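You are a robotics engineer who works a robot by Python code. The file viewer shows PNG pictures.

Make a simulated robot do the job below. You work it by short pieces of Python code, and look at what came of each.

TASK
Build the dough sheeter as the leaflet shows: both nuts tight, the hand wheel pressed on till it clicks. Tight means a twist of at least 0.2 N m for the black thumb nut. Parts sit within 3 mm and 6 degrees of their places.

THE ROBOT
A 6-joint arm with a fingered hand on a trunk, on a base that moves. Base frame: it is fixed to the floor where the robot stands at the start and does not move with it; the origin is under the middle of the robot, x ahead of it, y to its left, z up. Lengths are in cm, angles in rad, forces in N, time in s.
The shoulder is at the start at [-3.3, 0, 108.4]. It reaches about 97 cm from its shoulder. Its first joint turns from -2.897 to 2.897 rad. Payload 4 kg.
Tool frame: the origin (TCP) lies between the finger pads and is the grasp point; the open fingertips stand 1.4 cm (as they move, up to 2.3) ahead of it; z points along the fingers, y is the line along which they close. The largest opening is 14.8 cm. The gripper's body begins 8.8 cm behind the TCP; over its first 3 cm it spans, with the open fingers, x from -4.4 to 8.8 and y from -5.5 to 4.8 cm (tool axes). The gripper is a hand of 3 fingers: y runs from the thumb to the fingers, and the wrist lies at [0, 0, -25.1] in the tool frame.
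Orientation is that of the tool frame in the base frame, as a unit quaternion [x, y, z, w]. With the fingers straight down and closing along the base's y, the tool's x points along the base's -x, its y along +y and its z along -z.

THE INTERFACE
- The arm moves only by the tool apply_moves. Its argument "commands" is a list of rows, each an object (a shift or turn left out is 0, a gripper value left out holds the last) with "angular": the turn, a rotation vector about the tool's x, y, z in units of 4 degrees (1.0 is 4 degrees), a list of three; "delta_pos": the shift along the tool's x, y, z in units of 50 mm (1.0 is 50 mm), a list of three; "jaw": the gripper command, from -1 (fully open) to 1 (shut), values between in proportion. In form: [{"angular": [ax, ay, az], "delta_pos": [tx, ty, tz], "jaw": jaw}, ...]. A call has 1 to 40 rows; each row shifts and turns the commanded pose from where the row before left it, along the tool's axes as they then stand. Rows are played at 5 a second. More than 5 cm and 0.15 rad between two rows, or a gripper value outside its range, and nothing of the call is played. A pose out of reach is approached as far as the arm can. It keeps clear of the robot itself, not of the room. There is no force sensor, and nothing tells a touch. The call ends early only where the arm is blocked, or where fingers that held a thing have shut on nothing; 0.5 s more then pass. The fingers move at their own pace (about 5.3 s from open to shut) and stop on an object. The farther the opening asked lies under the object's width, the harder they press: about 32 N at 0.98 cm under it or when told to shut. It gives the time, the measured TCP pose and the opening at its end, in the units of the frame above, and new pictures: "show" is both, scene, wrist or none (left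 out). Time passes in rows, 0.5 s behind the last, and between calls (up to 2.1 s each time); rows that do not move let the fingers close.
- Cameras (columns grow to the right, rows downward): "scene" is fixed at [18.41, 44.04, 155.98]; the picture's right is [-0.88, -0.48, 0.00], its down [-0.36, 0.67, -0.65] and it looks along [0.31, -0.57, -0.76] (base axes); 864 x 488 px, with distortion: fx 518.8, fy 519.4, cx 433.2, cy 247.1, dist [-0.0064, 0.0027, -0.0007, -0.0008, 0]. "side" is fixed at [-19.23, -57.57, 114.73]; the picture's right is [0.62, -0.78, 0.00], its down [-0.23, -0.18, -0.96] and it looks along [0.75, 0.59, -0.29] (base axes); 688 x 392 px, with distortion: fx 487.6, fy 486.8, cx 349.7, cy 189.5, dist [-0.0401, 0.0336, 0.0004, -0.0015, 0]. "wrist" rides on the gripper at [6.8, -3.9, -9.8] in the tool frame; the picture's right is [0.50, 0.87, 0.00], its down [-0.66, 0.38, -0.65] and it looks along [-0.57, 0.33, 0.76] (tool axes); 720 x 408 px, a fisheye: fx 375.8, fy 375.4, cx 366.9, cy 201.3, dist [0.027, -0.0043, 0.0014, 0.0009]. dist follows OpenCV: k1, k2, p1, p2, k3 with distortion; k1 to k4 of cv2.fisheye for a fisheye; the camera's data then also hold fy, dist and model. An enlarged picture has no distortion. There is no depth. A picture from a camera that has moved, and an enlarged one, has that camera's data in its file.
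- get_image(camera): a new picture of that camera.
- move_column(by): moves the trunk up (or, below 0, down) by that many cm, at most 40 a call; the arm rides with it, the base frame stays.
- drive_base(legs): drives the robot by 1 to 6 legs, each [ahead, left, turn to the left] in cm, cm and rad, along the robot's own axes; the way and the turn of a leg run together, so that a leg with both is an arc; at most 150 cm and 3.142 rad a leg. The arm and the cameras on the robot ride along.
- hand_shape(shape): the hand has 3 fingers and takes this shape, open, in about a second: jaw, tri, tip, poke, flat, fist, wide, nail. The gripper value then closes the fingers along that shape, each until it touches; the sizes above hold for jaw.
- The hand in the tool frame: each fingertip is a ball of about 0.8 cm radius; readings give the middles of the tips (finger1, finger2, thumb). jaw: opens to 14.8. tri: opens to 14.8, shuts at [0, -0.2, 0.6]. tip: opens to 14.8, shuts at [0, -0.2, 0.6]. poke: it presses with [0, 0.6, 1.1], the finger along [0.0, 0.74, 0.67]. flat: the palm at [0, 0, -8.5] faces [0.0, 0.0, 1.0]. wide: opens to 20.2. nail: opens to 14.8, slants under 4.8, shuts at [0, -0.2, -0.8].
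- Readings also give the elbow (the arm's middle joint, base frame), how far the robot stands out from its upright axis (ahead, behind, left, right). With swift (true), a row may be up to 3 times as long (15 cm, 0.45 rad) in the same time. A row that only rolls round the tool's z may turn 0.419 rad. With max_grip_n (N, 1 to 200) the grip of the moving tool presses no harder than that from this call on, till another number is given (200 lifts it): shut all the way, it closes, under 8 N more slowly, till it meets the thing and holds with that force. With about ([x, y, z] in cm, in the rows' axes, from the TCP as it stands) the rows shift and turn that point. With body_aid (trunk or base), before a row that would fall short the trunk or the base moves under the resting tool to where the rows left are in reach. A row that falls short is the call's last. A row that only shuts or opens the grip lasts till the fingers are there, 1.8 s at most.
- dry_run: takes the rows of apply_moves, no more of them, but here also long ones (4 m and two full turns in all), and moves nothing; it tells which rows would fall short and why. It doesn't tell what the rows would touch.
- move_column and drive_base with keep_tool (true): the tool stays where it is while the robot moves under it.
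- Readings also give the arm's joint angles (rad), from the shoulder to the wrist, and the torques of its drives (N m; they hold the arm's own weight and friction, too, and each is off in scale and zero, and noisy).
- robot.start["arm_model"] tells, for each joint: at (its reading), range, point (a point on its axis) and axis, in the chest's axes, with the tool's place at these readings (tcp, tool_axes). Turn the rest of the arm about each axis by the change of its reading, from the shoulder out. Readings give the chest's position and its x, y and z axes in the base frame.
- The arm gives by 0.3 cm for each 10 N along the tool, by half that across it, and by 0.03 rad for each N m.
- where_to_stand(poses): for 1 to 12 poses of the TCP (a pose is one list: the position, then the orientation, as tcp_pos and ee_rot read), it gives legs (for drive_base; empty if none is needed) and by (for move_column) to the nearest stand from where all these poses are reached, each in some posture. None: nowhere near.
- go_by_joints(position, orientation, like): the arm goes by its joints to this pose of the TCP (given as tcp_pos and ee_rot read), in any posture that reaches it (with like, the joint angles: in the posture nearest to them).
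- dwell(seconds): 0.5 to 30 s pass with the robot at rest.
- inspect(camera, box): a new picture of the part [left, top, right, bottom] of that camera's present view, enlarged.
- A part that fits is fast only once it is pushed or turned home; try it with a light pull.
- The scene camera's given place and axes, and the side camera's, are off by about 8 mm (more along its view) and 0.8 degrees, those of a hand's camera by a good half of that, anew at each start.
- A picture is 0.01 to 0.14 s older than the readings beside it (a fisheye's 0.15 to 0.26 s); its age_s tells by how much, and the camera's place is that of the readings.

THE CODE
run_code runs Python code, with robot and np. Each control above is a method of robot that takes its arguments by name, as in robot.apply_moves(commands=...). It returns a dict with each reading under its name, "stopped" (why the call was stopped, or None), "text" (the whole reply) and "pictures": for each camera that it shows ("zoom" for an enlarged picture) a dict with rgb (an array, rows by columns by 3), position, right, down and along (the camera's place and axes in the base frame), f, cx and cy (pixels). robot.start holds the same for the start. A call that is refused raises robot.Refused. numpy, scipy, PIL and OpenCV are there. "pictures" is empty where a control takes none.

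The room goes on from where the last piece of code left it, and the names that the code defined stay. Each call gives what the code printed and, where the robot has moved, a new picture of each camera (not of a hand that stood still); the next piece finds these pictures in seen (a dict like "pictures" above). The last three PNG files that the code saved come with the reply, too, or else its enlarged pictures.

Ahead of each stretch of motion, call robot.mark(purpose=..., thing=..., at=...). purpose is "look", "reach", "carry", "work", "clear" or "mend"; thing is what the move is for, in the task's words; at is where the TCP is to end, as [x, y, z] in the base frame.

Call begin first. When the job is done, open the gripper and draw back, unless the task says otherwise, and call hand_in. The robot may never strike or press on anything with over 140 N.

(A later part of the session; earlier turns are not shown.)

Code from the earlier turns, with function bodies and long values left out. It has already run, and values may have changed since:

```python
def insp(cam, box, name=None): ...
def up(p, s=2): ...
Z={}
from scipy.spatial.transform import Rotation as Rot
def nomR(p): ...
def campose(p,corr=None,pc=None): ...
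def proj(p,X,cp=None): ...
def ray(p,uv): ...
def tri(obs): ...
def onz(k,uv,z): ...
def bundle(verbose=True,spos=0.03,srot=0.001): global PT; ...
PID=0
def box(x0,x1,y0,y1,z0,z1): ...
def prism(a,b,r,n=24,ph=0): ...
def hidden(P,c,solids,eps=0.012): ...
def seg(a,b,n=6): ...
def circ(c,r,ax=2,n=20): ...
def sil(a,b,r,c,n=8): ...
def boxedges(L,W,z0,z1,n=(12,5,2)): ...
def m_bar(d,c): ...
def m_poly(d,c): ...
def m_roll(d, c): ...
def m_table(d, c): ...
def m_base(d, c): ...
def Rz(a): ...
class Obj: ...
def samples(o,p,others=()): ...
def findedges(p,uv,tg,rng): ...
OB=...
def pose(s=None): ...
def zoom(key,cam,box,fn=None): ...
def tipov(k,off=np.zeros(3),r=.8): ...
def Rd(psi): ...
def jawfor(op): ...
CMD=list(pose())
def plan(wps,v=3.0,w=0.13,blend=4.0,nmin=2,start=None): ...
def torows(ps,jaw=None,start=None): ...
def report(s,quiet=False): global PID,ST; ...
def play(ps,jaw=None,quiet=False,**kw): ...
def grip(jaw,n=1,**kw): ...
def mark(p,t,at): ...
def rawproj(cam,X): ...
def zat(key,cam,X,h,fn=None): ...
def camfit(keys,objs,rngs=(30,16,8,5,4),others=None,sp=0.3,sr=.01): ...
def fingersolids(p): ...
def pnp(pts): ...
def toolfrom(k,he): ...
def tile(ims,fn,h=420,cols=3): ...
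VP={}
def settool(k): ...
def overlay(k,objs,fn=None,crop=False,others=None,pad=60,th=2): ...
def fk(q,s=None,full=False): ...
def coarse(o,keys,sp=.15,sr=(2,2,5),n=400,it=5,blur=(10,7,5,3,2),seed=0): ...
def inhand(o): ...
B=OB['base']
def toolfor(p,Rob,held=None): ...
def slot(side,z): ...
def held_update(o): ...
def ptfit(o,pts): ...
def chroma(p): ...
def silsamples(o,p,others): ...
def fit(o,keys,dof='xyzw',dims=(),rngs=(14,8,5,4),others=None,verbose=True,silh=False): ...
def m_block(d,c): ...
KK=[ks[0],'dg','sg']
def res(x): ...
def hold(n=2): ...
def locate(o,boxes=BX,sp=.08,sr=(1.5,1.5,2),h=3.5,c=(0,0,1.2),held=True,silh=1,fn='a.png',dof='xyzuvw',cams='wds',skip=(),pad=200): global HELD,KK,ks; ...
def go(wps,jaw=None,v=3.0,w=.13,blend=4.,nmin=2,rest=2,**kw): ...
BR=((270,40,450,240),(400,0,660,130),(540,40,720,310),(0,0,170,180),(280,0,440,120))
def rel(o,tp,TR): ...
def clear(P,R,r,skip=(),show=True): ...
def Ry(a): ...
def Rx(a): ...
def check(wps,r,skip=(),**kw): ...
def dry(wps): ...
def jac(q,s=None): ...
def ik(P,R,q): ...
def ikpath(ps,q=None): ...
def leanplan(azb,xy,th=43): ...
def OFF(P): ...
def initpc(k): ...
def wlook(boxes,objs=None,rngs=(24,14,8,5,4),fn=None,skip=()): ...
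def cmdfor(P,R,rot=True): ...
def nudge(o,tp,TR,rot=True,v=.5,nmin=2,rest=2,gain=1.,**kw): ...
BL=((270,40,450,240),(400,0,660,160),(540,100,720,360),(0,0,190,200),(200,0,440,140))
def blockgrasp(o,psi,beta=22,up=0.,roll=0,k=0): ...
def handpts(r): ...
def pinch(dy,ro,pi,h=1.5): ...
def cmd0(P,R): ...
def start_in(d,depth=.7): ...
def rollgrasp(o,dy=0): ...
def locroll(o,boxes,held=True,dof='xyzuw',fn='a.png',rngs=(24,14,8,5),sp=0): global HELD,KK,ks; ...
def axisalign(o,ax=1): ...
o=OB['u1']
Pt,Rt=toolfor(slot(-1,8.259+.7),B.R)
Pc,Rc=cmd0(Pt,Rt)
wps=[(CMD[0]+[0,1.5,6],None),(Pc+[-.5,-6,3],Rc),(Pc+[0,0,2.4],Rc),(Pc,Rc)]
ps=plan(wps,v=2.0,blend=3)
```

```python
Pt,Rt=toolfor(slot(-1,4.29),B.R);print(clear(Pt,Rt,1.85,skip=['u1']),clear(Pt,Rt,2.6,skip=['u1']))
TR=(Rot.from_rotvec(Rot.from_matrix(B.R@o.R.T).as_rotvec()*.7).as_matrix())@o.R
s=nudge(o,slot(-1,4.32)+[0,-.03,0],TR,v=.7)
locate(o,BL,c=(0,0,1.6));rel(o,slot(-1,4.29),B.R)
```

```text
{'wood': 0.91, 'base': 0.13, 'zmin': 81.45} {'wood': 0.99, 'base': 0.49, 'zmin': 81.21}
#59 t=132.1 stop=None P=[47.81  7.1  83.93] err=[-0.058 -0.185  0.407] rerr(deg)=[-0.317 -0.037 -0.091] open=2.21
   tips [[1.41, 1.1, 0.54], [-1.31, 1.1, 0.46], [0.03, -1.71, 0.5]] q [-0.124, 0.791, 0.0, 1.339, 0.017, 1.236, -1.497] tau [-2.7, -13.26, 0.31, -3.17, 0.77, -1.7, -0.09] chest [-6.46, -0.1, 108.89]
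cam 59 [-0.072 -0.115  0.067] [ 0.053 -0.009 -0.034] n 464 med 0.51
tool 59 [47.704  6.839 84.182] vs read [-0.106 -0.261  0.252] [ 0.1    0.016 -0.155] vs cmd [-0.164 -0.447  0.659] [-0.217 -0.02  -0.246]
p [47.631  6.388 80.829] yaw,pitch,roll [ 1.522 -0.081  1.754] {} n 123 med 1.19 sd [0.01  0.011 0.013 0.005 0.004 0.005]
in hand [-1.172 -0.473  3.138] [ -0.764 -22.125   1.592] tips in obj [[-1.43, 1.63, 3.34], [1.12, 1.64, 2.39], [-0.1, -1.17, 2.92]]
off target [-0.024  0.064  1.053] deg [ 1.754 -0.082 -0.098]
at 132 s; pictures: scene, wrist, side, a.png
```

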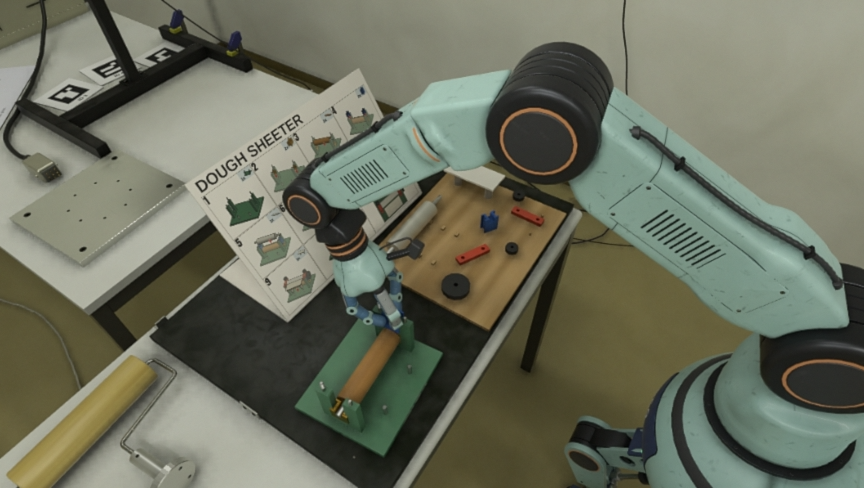

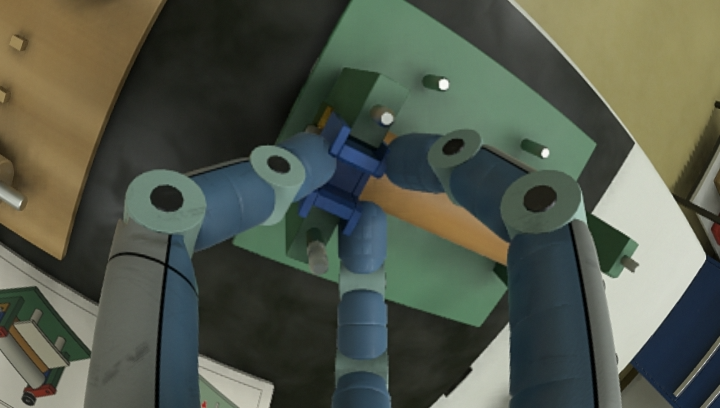

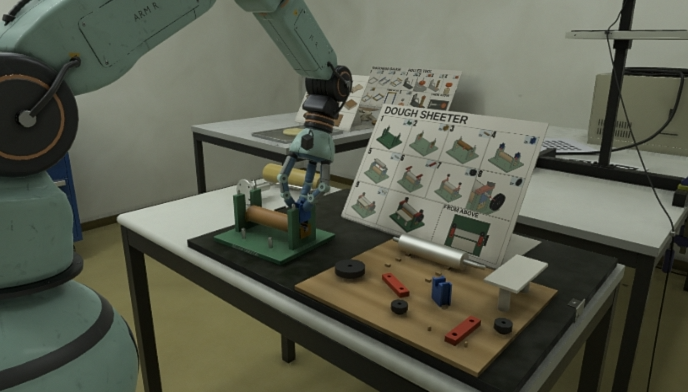

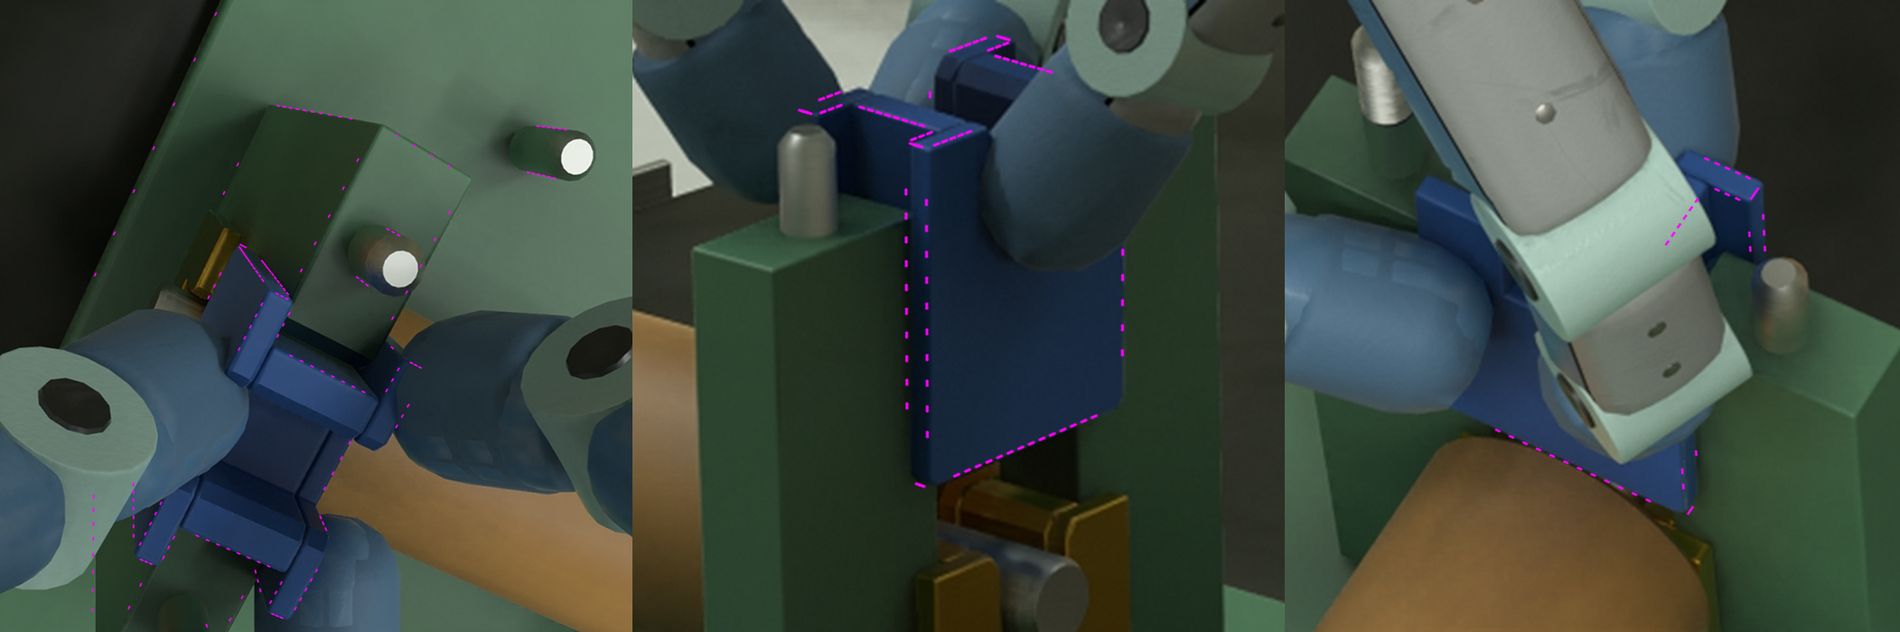

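```python
X=B.w([0,-7,5.3]);zat('a1','scene',X,2);zat('a2','side',X,2);zat('a3','scene',B.w([0,7.3,4.5]),2.5);zat('a4','side',B.w([0,7,4.5]),2.5)
tile([up(Z[k]) for k in('a1','a2','a3','a4')],'b.png',800,2)
w=OB['wood'];KK=[]
for i,y in enumerate((-8,8)):
    for cam in('side','scene'): k=zat(f'r{cam}{i}',cam,w.w([0,y,0]),3.5);Z[k]['tool']=VP[PID];KK.append(k)
fit(w,KK,'xyzuw',rngs=(14,8,5));rel(w,B.w([0,0,3.6]),B.R);tile([overlay(k,[w]) for k in KK],'a.png',520,2)
```

```text
Traceback (most recent call last):
  File "code88", line 2, in <module>
    tile([up(Z[k]) for k in('a1','a2','a3','a4')],'b.png',800,2)
    ~~~~^^^^^^^^^^^^^^^^^^^^^^^^^^^^^^^^^^^^^^^^^^^^^^^^^^^^^^^^
  File "code21", line 5, in tile
    _tile(ims,fn,h,cols);im=Image.open(fn);m=max(im.size)
    ~~~~~^^^^^^^^^^^^^^^
  File "code10", line 155, in tile
    ims=[cv2.resize(i,(int(i.shape[1]*h/i.shape[0]),h),interpolation=cv2.INTER_AREA if i.shape[0]>h else cv2.INTER_CUBIC) for i in ims]
                           ^^^^^^^
AttributeError: 'Image' object has no attribute 'shape'. Did you mean: 'save'?
at 132 s; pictures: 537_zoom.png, 538_zoom.png, 539_zoom.png
```

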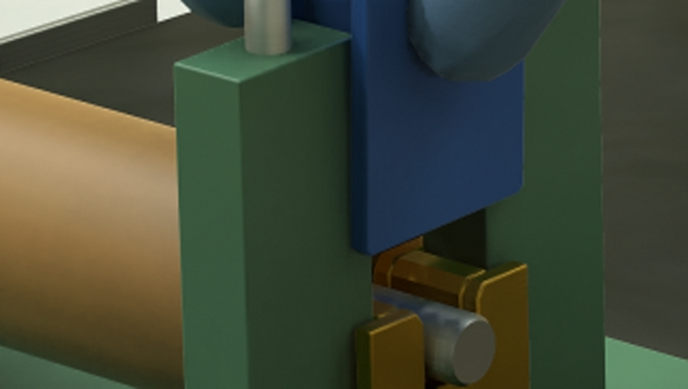

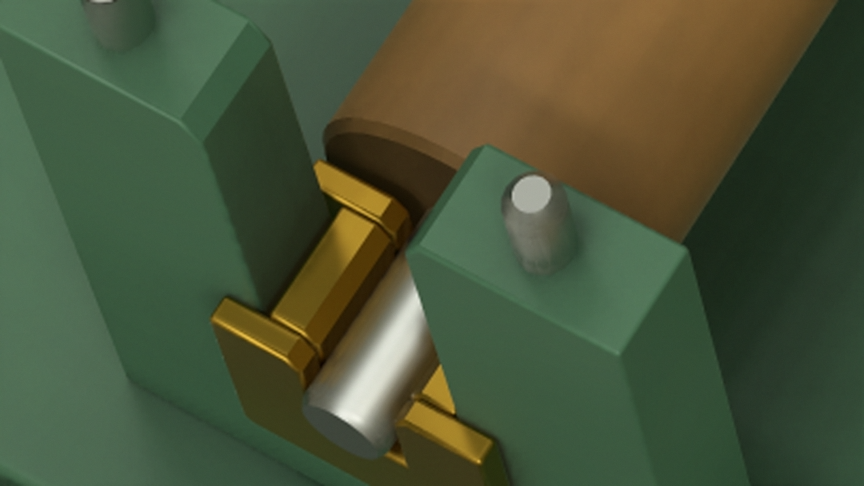

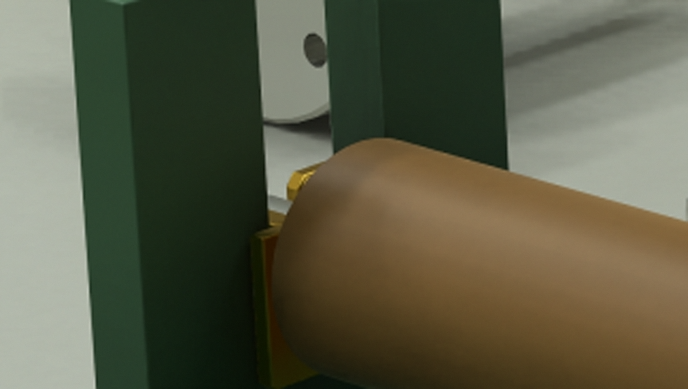

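```python
up(Z['a1']).save('b.png')
w=OB['wood'];KK=[]
for i,y in enumerate((-8,8)):
    for cam in('side','scene'): k=zat(f'r{cam}{i}',cam,w.w([0,y,0]),3.5);Z[k]['tool']=VP[PID];KK.append(k)
fit(w,KK,'xyzuw',rngs=(14,8,5));rel(w,B.w([0,0,3.6]),B.R);tile([overlay(k,[w]) for k in KK],'a.png',520,2)
```

```text
p [47.416 14.146 79.093] yaw,pitch,roll [ 1.543  0.001 -0.044] {} n 148 med 1.0 sd [0.008 0.007 0.007 0.001 0.001]
off target [-0.019 -0.128  0.007] deg [-0.044  0.001 -0.078]
at 132 s; pictures: b.png, a.png
```

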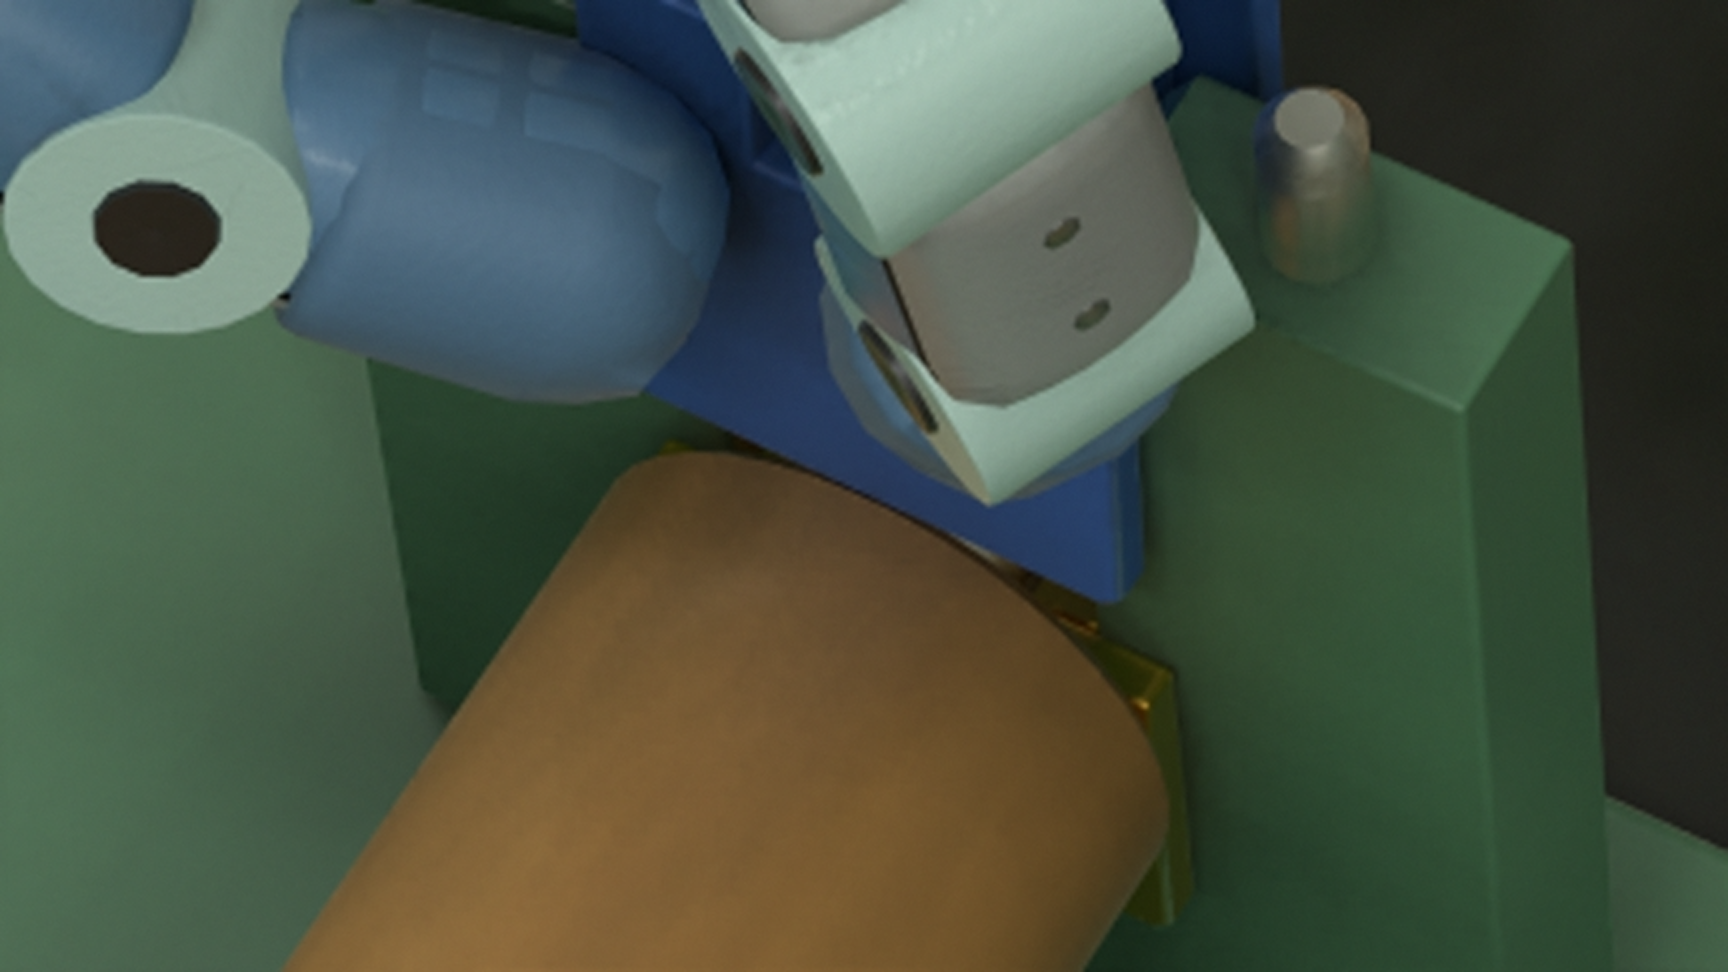

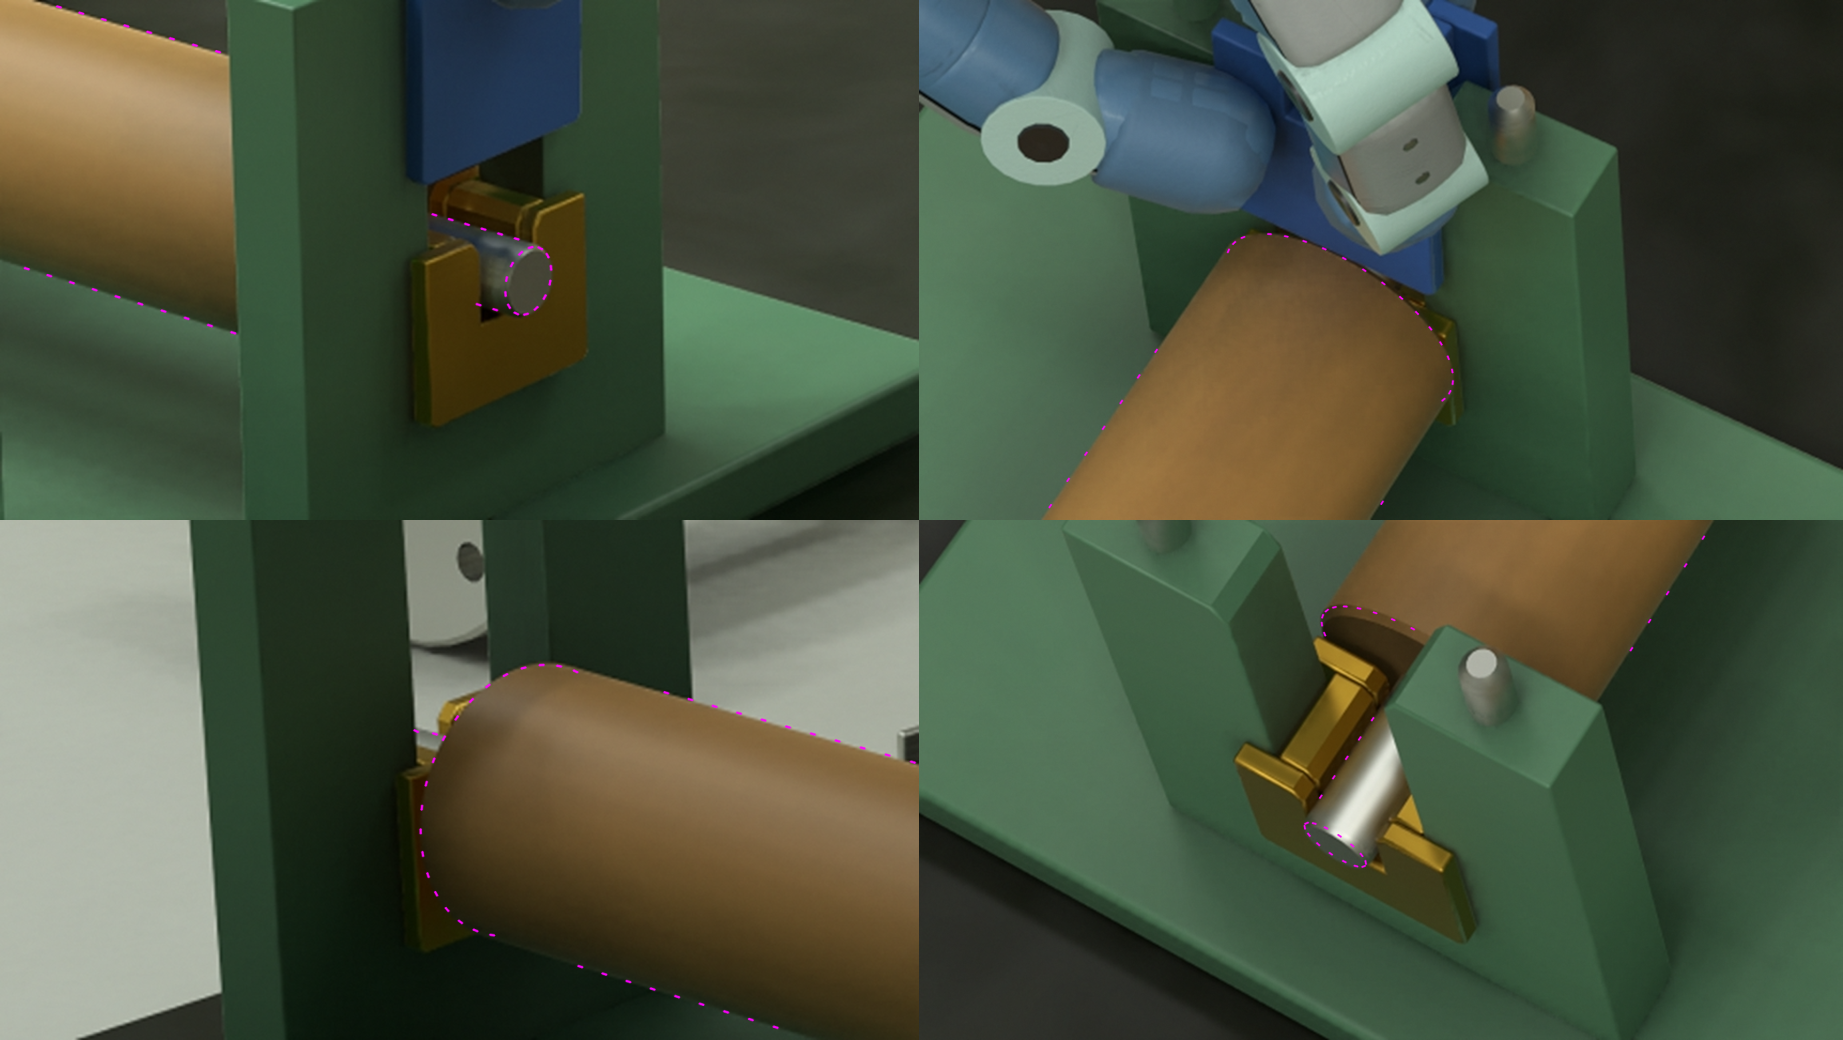

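```python
mark('mend','blue block',CMD[0])
D=B.R@Rx(-3.2)@B.R.T;piv=slot(-1,8.26);Pv=VP[PID][0]
dP=piv+D@(Pv-piv)-Pv+[0,-.04,.85]
s=go([(CMD[0]+[0,0,.6],None),(CMD[0]+dP,D@CMD[1])],v=.5,w=.04,blend=.2)
locate(o,BL,c=(0,0,1.6));rel(o,slot(-1,4.29),B.R)
```

```text
#60 t=133.6 stop=None P=[47.94  7.21 83.95] err=[ 0.072 -0.059 -0.393] rerr(deg)=[ 0.095 -0.008 -0.015] open=2.17
   tips [[1.38, 0.94, 0.48], [-1.34, 1.06, 0.38], [0.03, -1.8, 0.58]] q [-0.145, 0.791, 0.0, 1.333, -0.026, 1.244, -1.445] tau [-1.14, -22.7, 0.14, -5.55, 0.24, 0.33, -0.04] chest [-6.32, -0.03, 108.99]
cam 60 [-0.23  -0.339  0.211] [ 0.147 -0.171 -0.069] n 495 med 0.71
tool 60 [47.777  6.838 84.263] vs read [-0.163 -0.372  0.313] [ 0.259 -0.029 -0.246] vs cmd [-0.091 -0.431 -0.081] [ 0.354 -0.037 -0.261]
p [47.664  6.393 80.826] yaw,pitch,roll [1.663 0.931 2.39 ] {} n 117 med 0.88 sd [0.012 0.01  0.008 0.004 0.004 0.004]
in hand [-1.175 -0.309  3.247] [ -0.552 -21.096   4.779] tips in obj [[-1.4, 1.51, 3.39], [1.17, 1.58, 2.5], [-0.15, -1.25, 3.03]]
off target [0.01  0.068 1.05 ] deg [2.389 0.932 0.022]
at 134 s; pictures: scene, wrist, side, a.png
```

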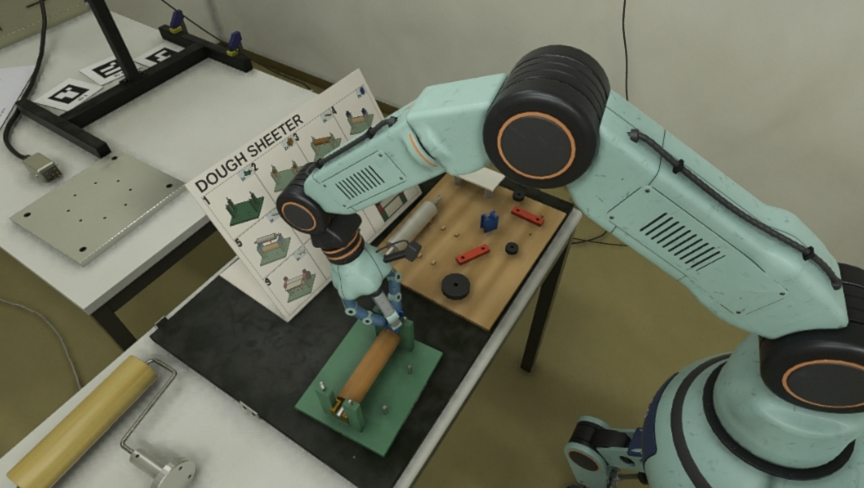

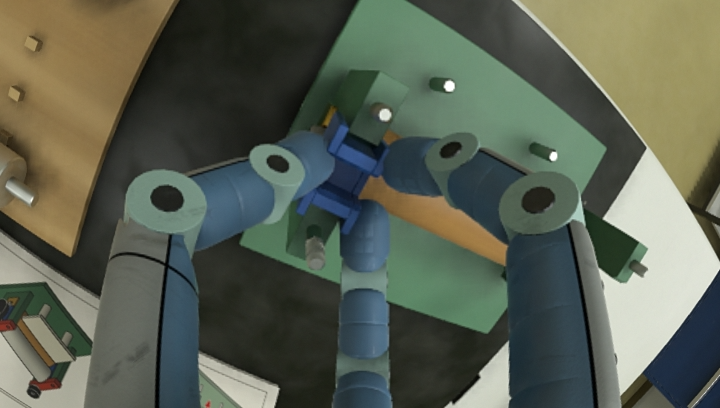

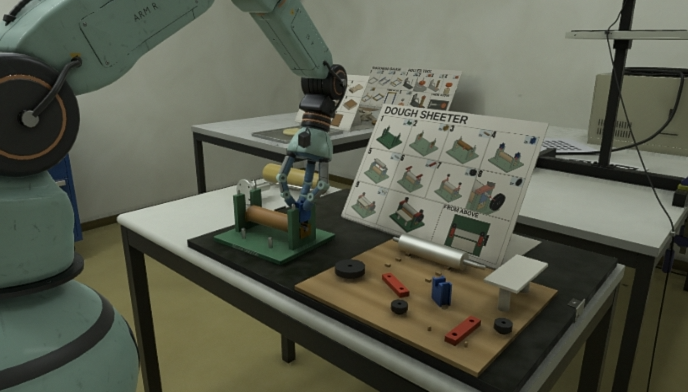

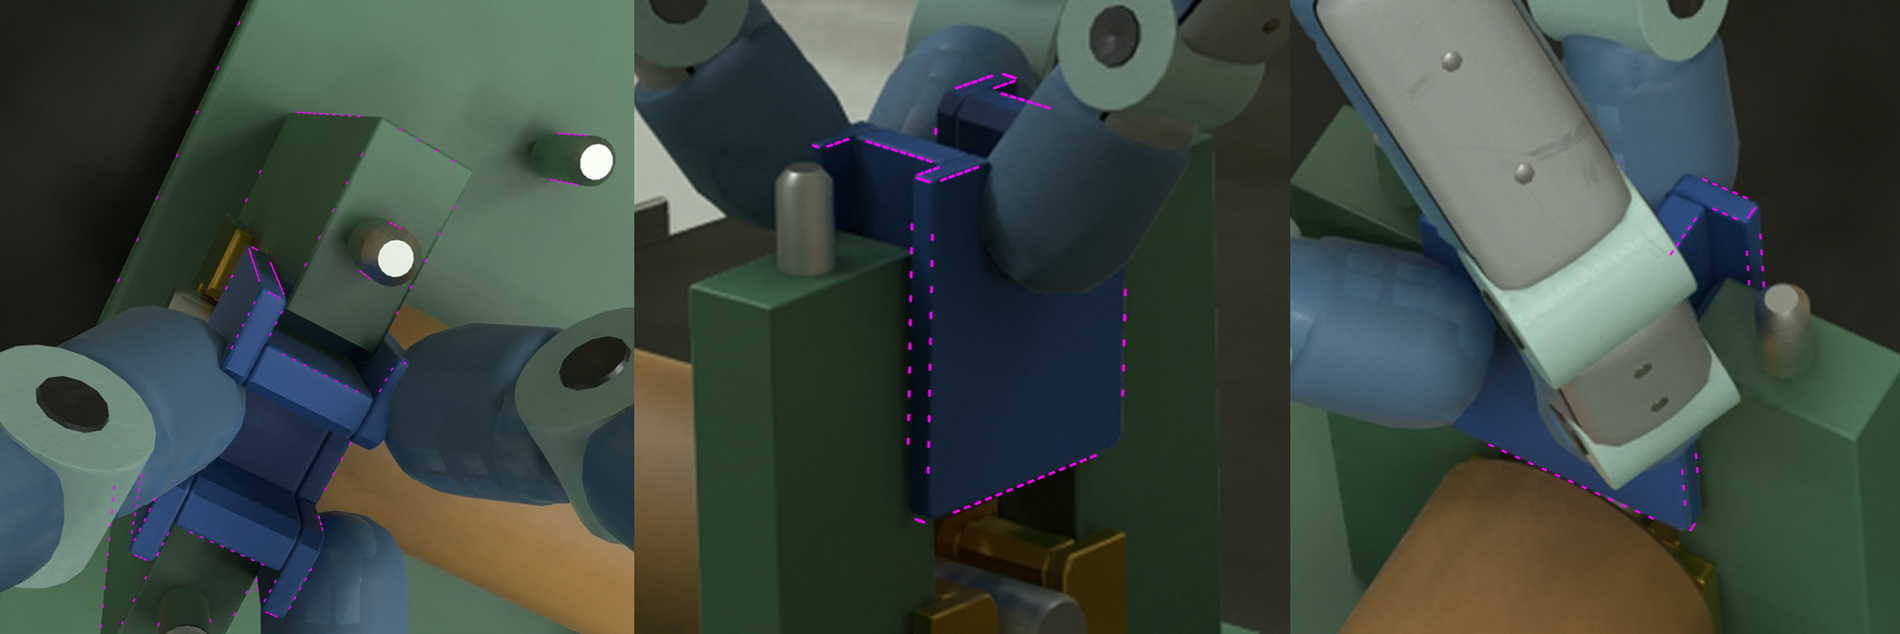

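```python
s=go([(CMD[0]+[0,.14,.35],None)],v=.4)
locate(o,BL,c=(0,0,1.6));rel(o,slot(-1,4.29),B.R)
```

```text
#61 t=134.8 stop=None P=[47.92  7.42 84.42] err=[ 0.052  0.011 -0.273] rerr(deg)=[0.115 0.108 0.095] open=2.06
   tips [[1.38, 0.94, 0.48], [-1.41, 0.86, 0.41], [0.03, -1.8, 0.58]] q [-0.147, 0.784, 0.0, 1.335, -0.026, 1.25, -1.443] tau [-1.4, -22.35, 0.26, -5.97, 0.37, 0.45, -0.02] chest [-6.31, -0.04, 108.99]
cam 61 [-0.227 -0.208  0.239] [ 0.1   -0.044 -0.022] n 503 med 0.8
tool 61 [47.731  6.979 84.605] vs read [-0.189 -0.441  0.185] [ 0.138 -0.16  -0.327] vs cmd [-0.137 -0.43  -0.088] [ 0.253 -0.053 -0.232]
p [47.639  6.384 81.104] yaw,pitch,roll [1.49  0.502 0.401] {} n 120 med 1.03 sd [0.014 0.013 0.009 0.005 0.005 0.004]
in hand [-1.214 -0.451  3.307] [ -0.786 -21.502   2.979] tips in obj [[-1.39, 1.54, 3.51], [1.23, 1.45, 2.56], [-0.14, -1.21, 3.05]]
off target [-0.016  0.06   1.328] deg [ 0.401  0.502 -0.133]
at 135 s; pictures: scene, wrist, side, a.png
```

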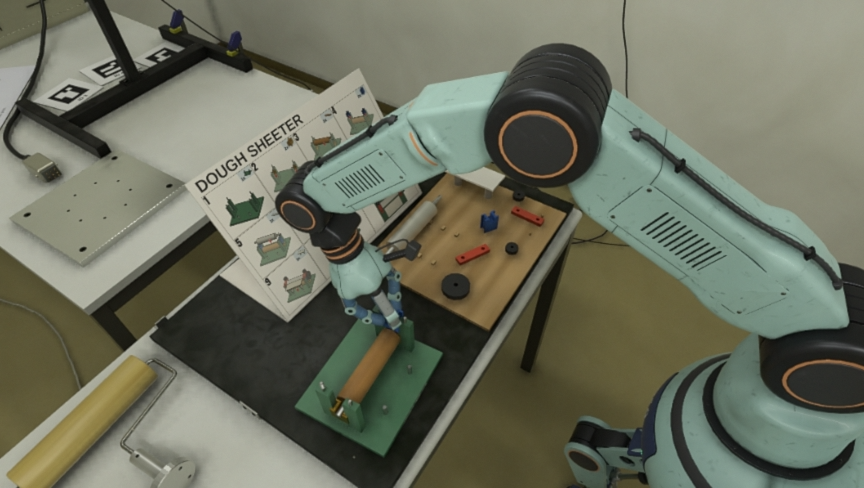

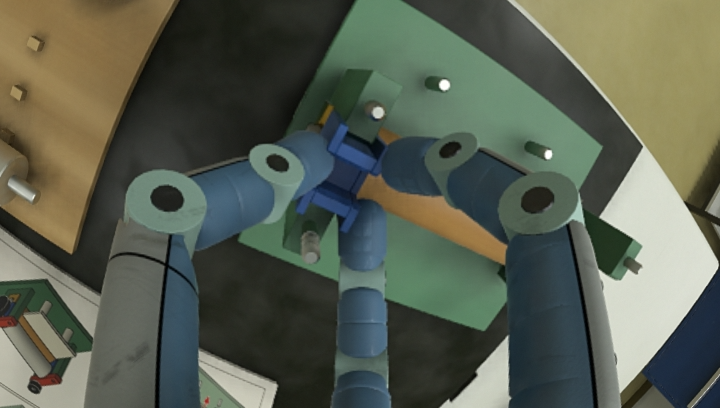

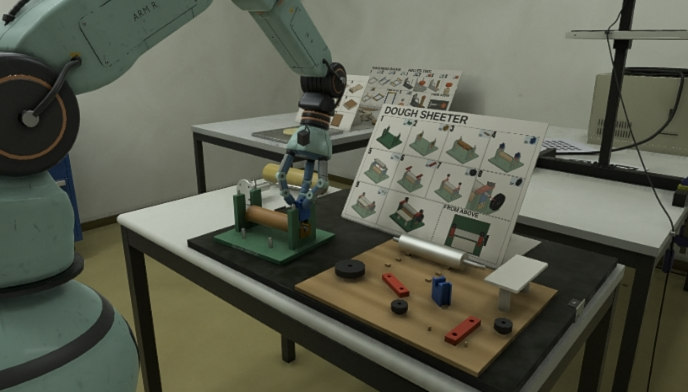

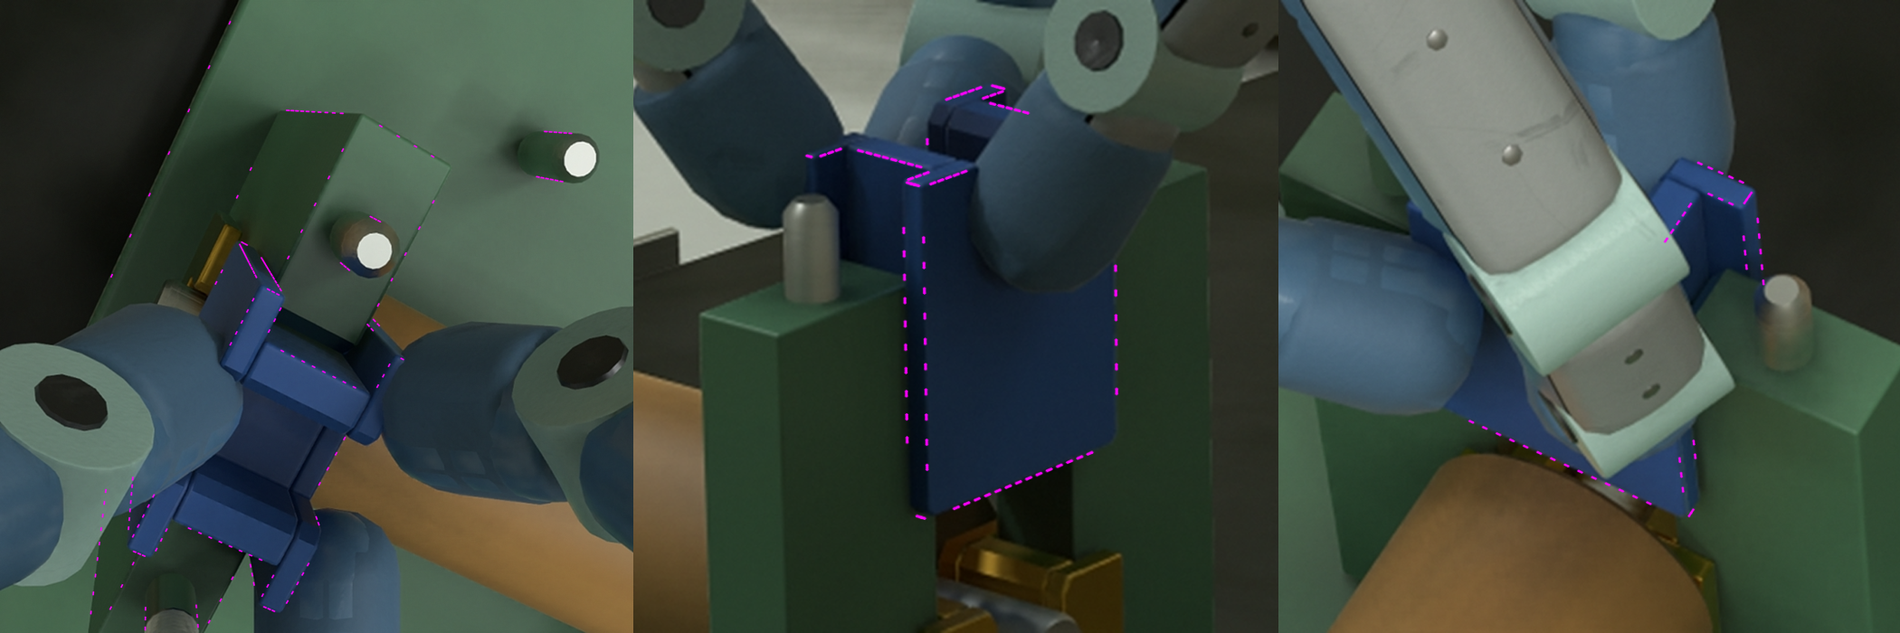

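```python
piv=slot(-1,8.5);Pv=VP[PID][0]
def pv(a,d):
    D=B.R@Rx(a)@B.R.T;return (CMD[0]+piv+D@(Pv-piv)-Pv+np.array(d),D@CMD[1])
wps=[pv(-4.5,[0,-.08,-.1]),pv(-6.5,[0,-.10,-.65])]
print(clear(VP[PID][0]+wps[1][0]-CMD[0]+[0,0,-.7],wps[1][1],1.75,skip=['u1']))
s=go(wps,v=.4,w=.05,blend=.1)
locate(o,BL,c=(0,0,1.6));rel(o,slot(-1,4.29),B.R)
```

```text
{'y1': 1.36, 'wood': 0.53, 'base': -0.09, 'zmin': 81.1}
#62 t=136.7 stop=None P=[47.99  7.42 83.68] err=[ 0.124  0.045 -0.286] rerr(deg)=[-0.069 -0.126  0.016] open=2.15
   tips [[1.31, 0.84, 0.52], [-1.27, 1.05, 0.43], [0.03, -1.8, 0.58]] q [-0.188, 0.81, 0.0, 1.314, -0.124, 1.265, -1.328] tau [0.18, -22.44, 0.08, -6.04, -0.52, 0.55, -0.07] chest [-6.32, -0.01, 108.99]
cam 62 [-0.176 -0.185  0.045] [-0.138  0.055 -0.046] n 589 med 0.57
tool 62 [47.759  7.01  83.91 ] vs read [-0.231 -0.41   0.23 ] [ 0.17   0.004 -0.215] vs cmd [-0.106 -0.365 -0.055] [ 0.101 -0.122 -0.2  ]
p [47.629  6.281 80.533] yaw,pitch,roll [ 1.81   0.997 -1.723] {} n 117 med 1.09 sd [0.016 0.018 0.011 0.006 0.005 0.004]
in hand [-1.148 -0.189  3.255] [ -0.319 -21.013   7.335] tips in obj [[-1.32, 1.45, 3.28], [1.12, 1.56, 2.42], [-0.13, -1.23, 3.1]]
off target [-0.029 -0.043  0.757] deg [-1.725  0.994  0.203]
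at 137 s; pictures: scene, wrist, side, a.png
```

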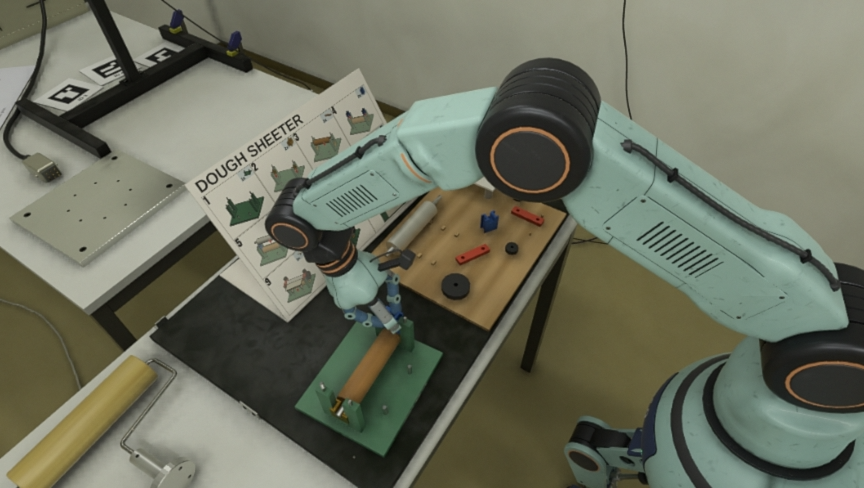

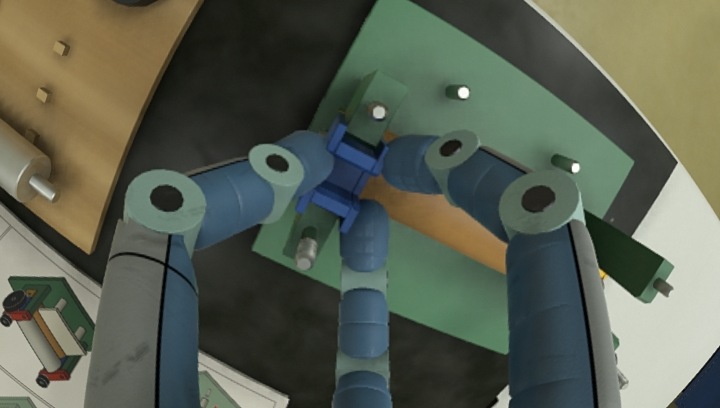

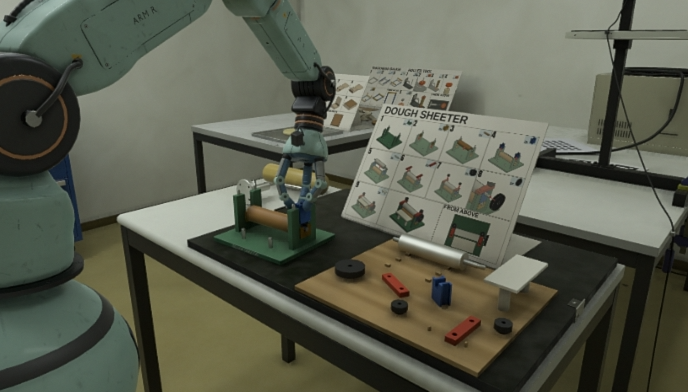

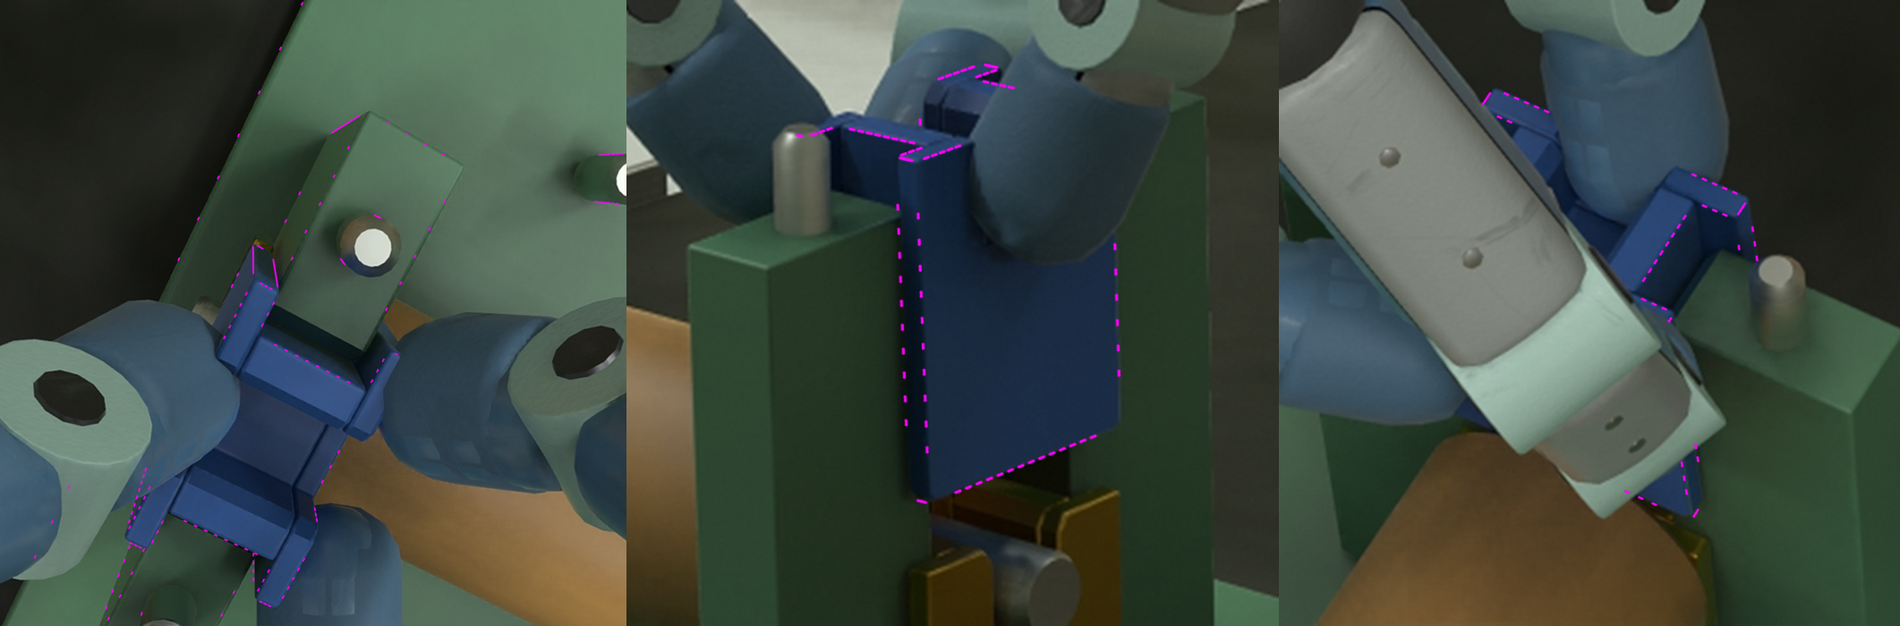

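```python
piv=slot(-1,8.1);Pv=VP[PID][0]
mark('carry','blue block',CMD[0]+[0,0,-.8])
s=go([pv(5,[0,-.04,-.78])],v=.4,w=.05)
locate(o,BL,c=(0,0,1.6));rel(o,slot(-1,4.29),B.R)
```

```text
#63 t=137.9 stop=None P=[48.    7.38 82.96] err=[ 0.133  0.076 -0.284] rerr(deg)=[-0.178 -0.121 -0.132] open=2.15
   tips [[1.31, 0.84, 0.52], [-1.25, 0.97, 0.38], [0.03, -1.8, 0.58]] q [-0.155, 0.808, 0.0, 1.33, -0.052, 1.23, -1.412] tau [-0.87, -22.37, -0.05, -5.67, -0.07, 0.39, 0.04] chest [-6.32, -0.03, 108.99]
cam 63 [-0.062 -0.355  0.155] [ 0.069 -0.025 -0.071] n 514 med 0.56
tool 63 [47.781  6.914 83.293] vs read [-0.219 -0.466  0.333] [ 0.204 -0.095 -0.159] vs cmd [-0.086 -0.39   0.049] [ 0.026 -0.215 -0.291]
p [47.692  6.296 79.835] yaw,pitch,roll [ 1.591  0.266 -0.045] {} n 99 med 0.64 sd [0.009 0.019 0.01  0.006 0.003 0.004]
in hand [-1.2   -0.37   3.282] [ -0.604 -21.598   4.196] tips in obj [[-1.33, 1.44, 3.4], [1.1, 1.53, 2.58], [-0.13, -1.22, 3.06]]
off target [ 0.035 -0.031  0.058] deg [-0.045  0.266 -0.03 ]
at 138 s; pictures: scene, wrist, side, a.png
```

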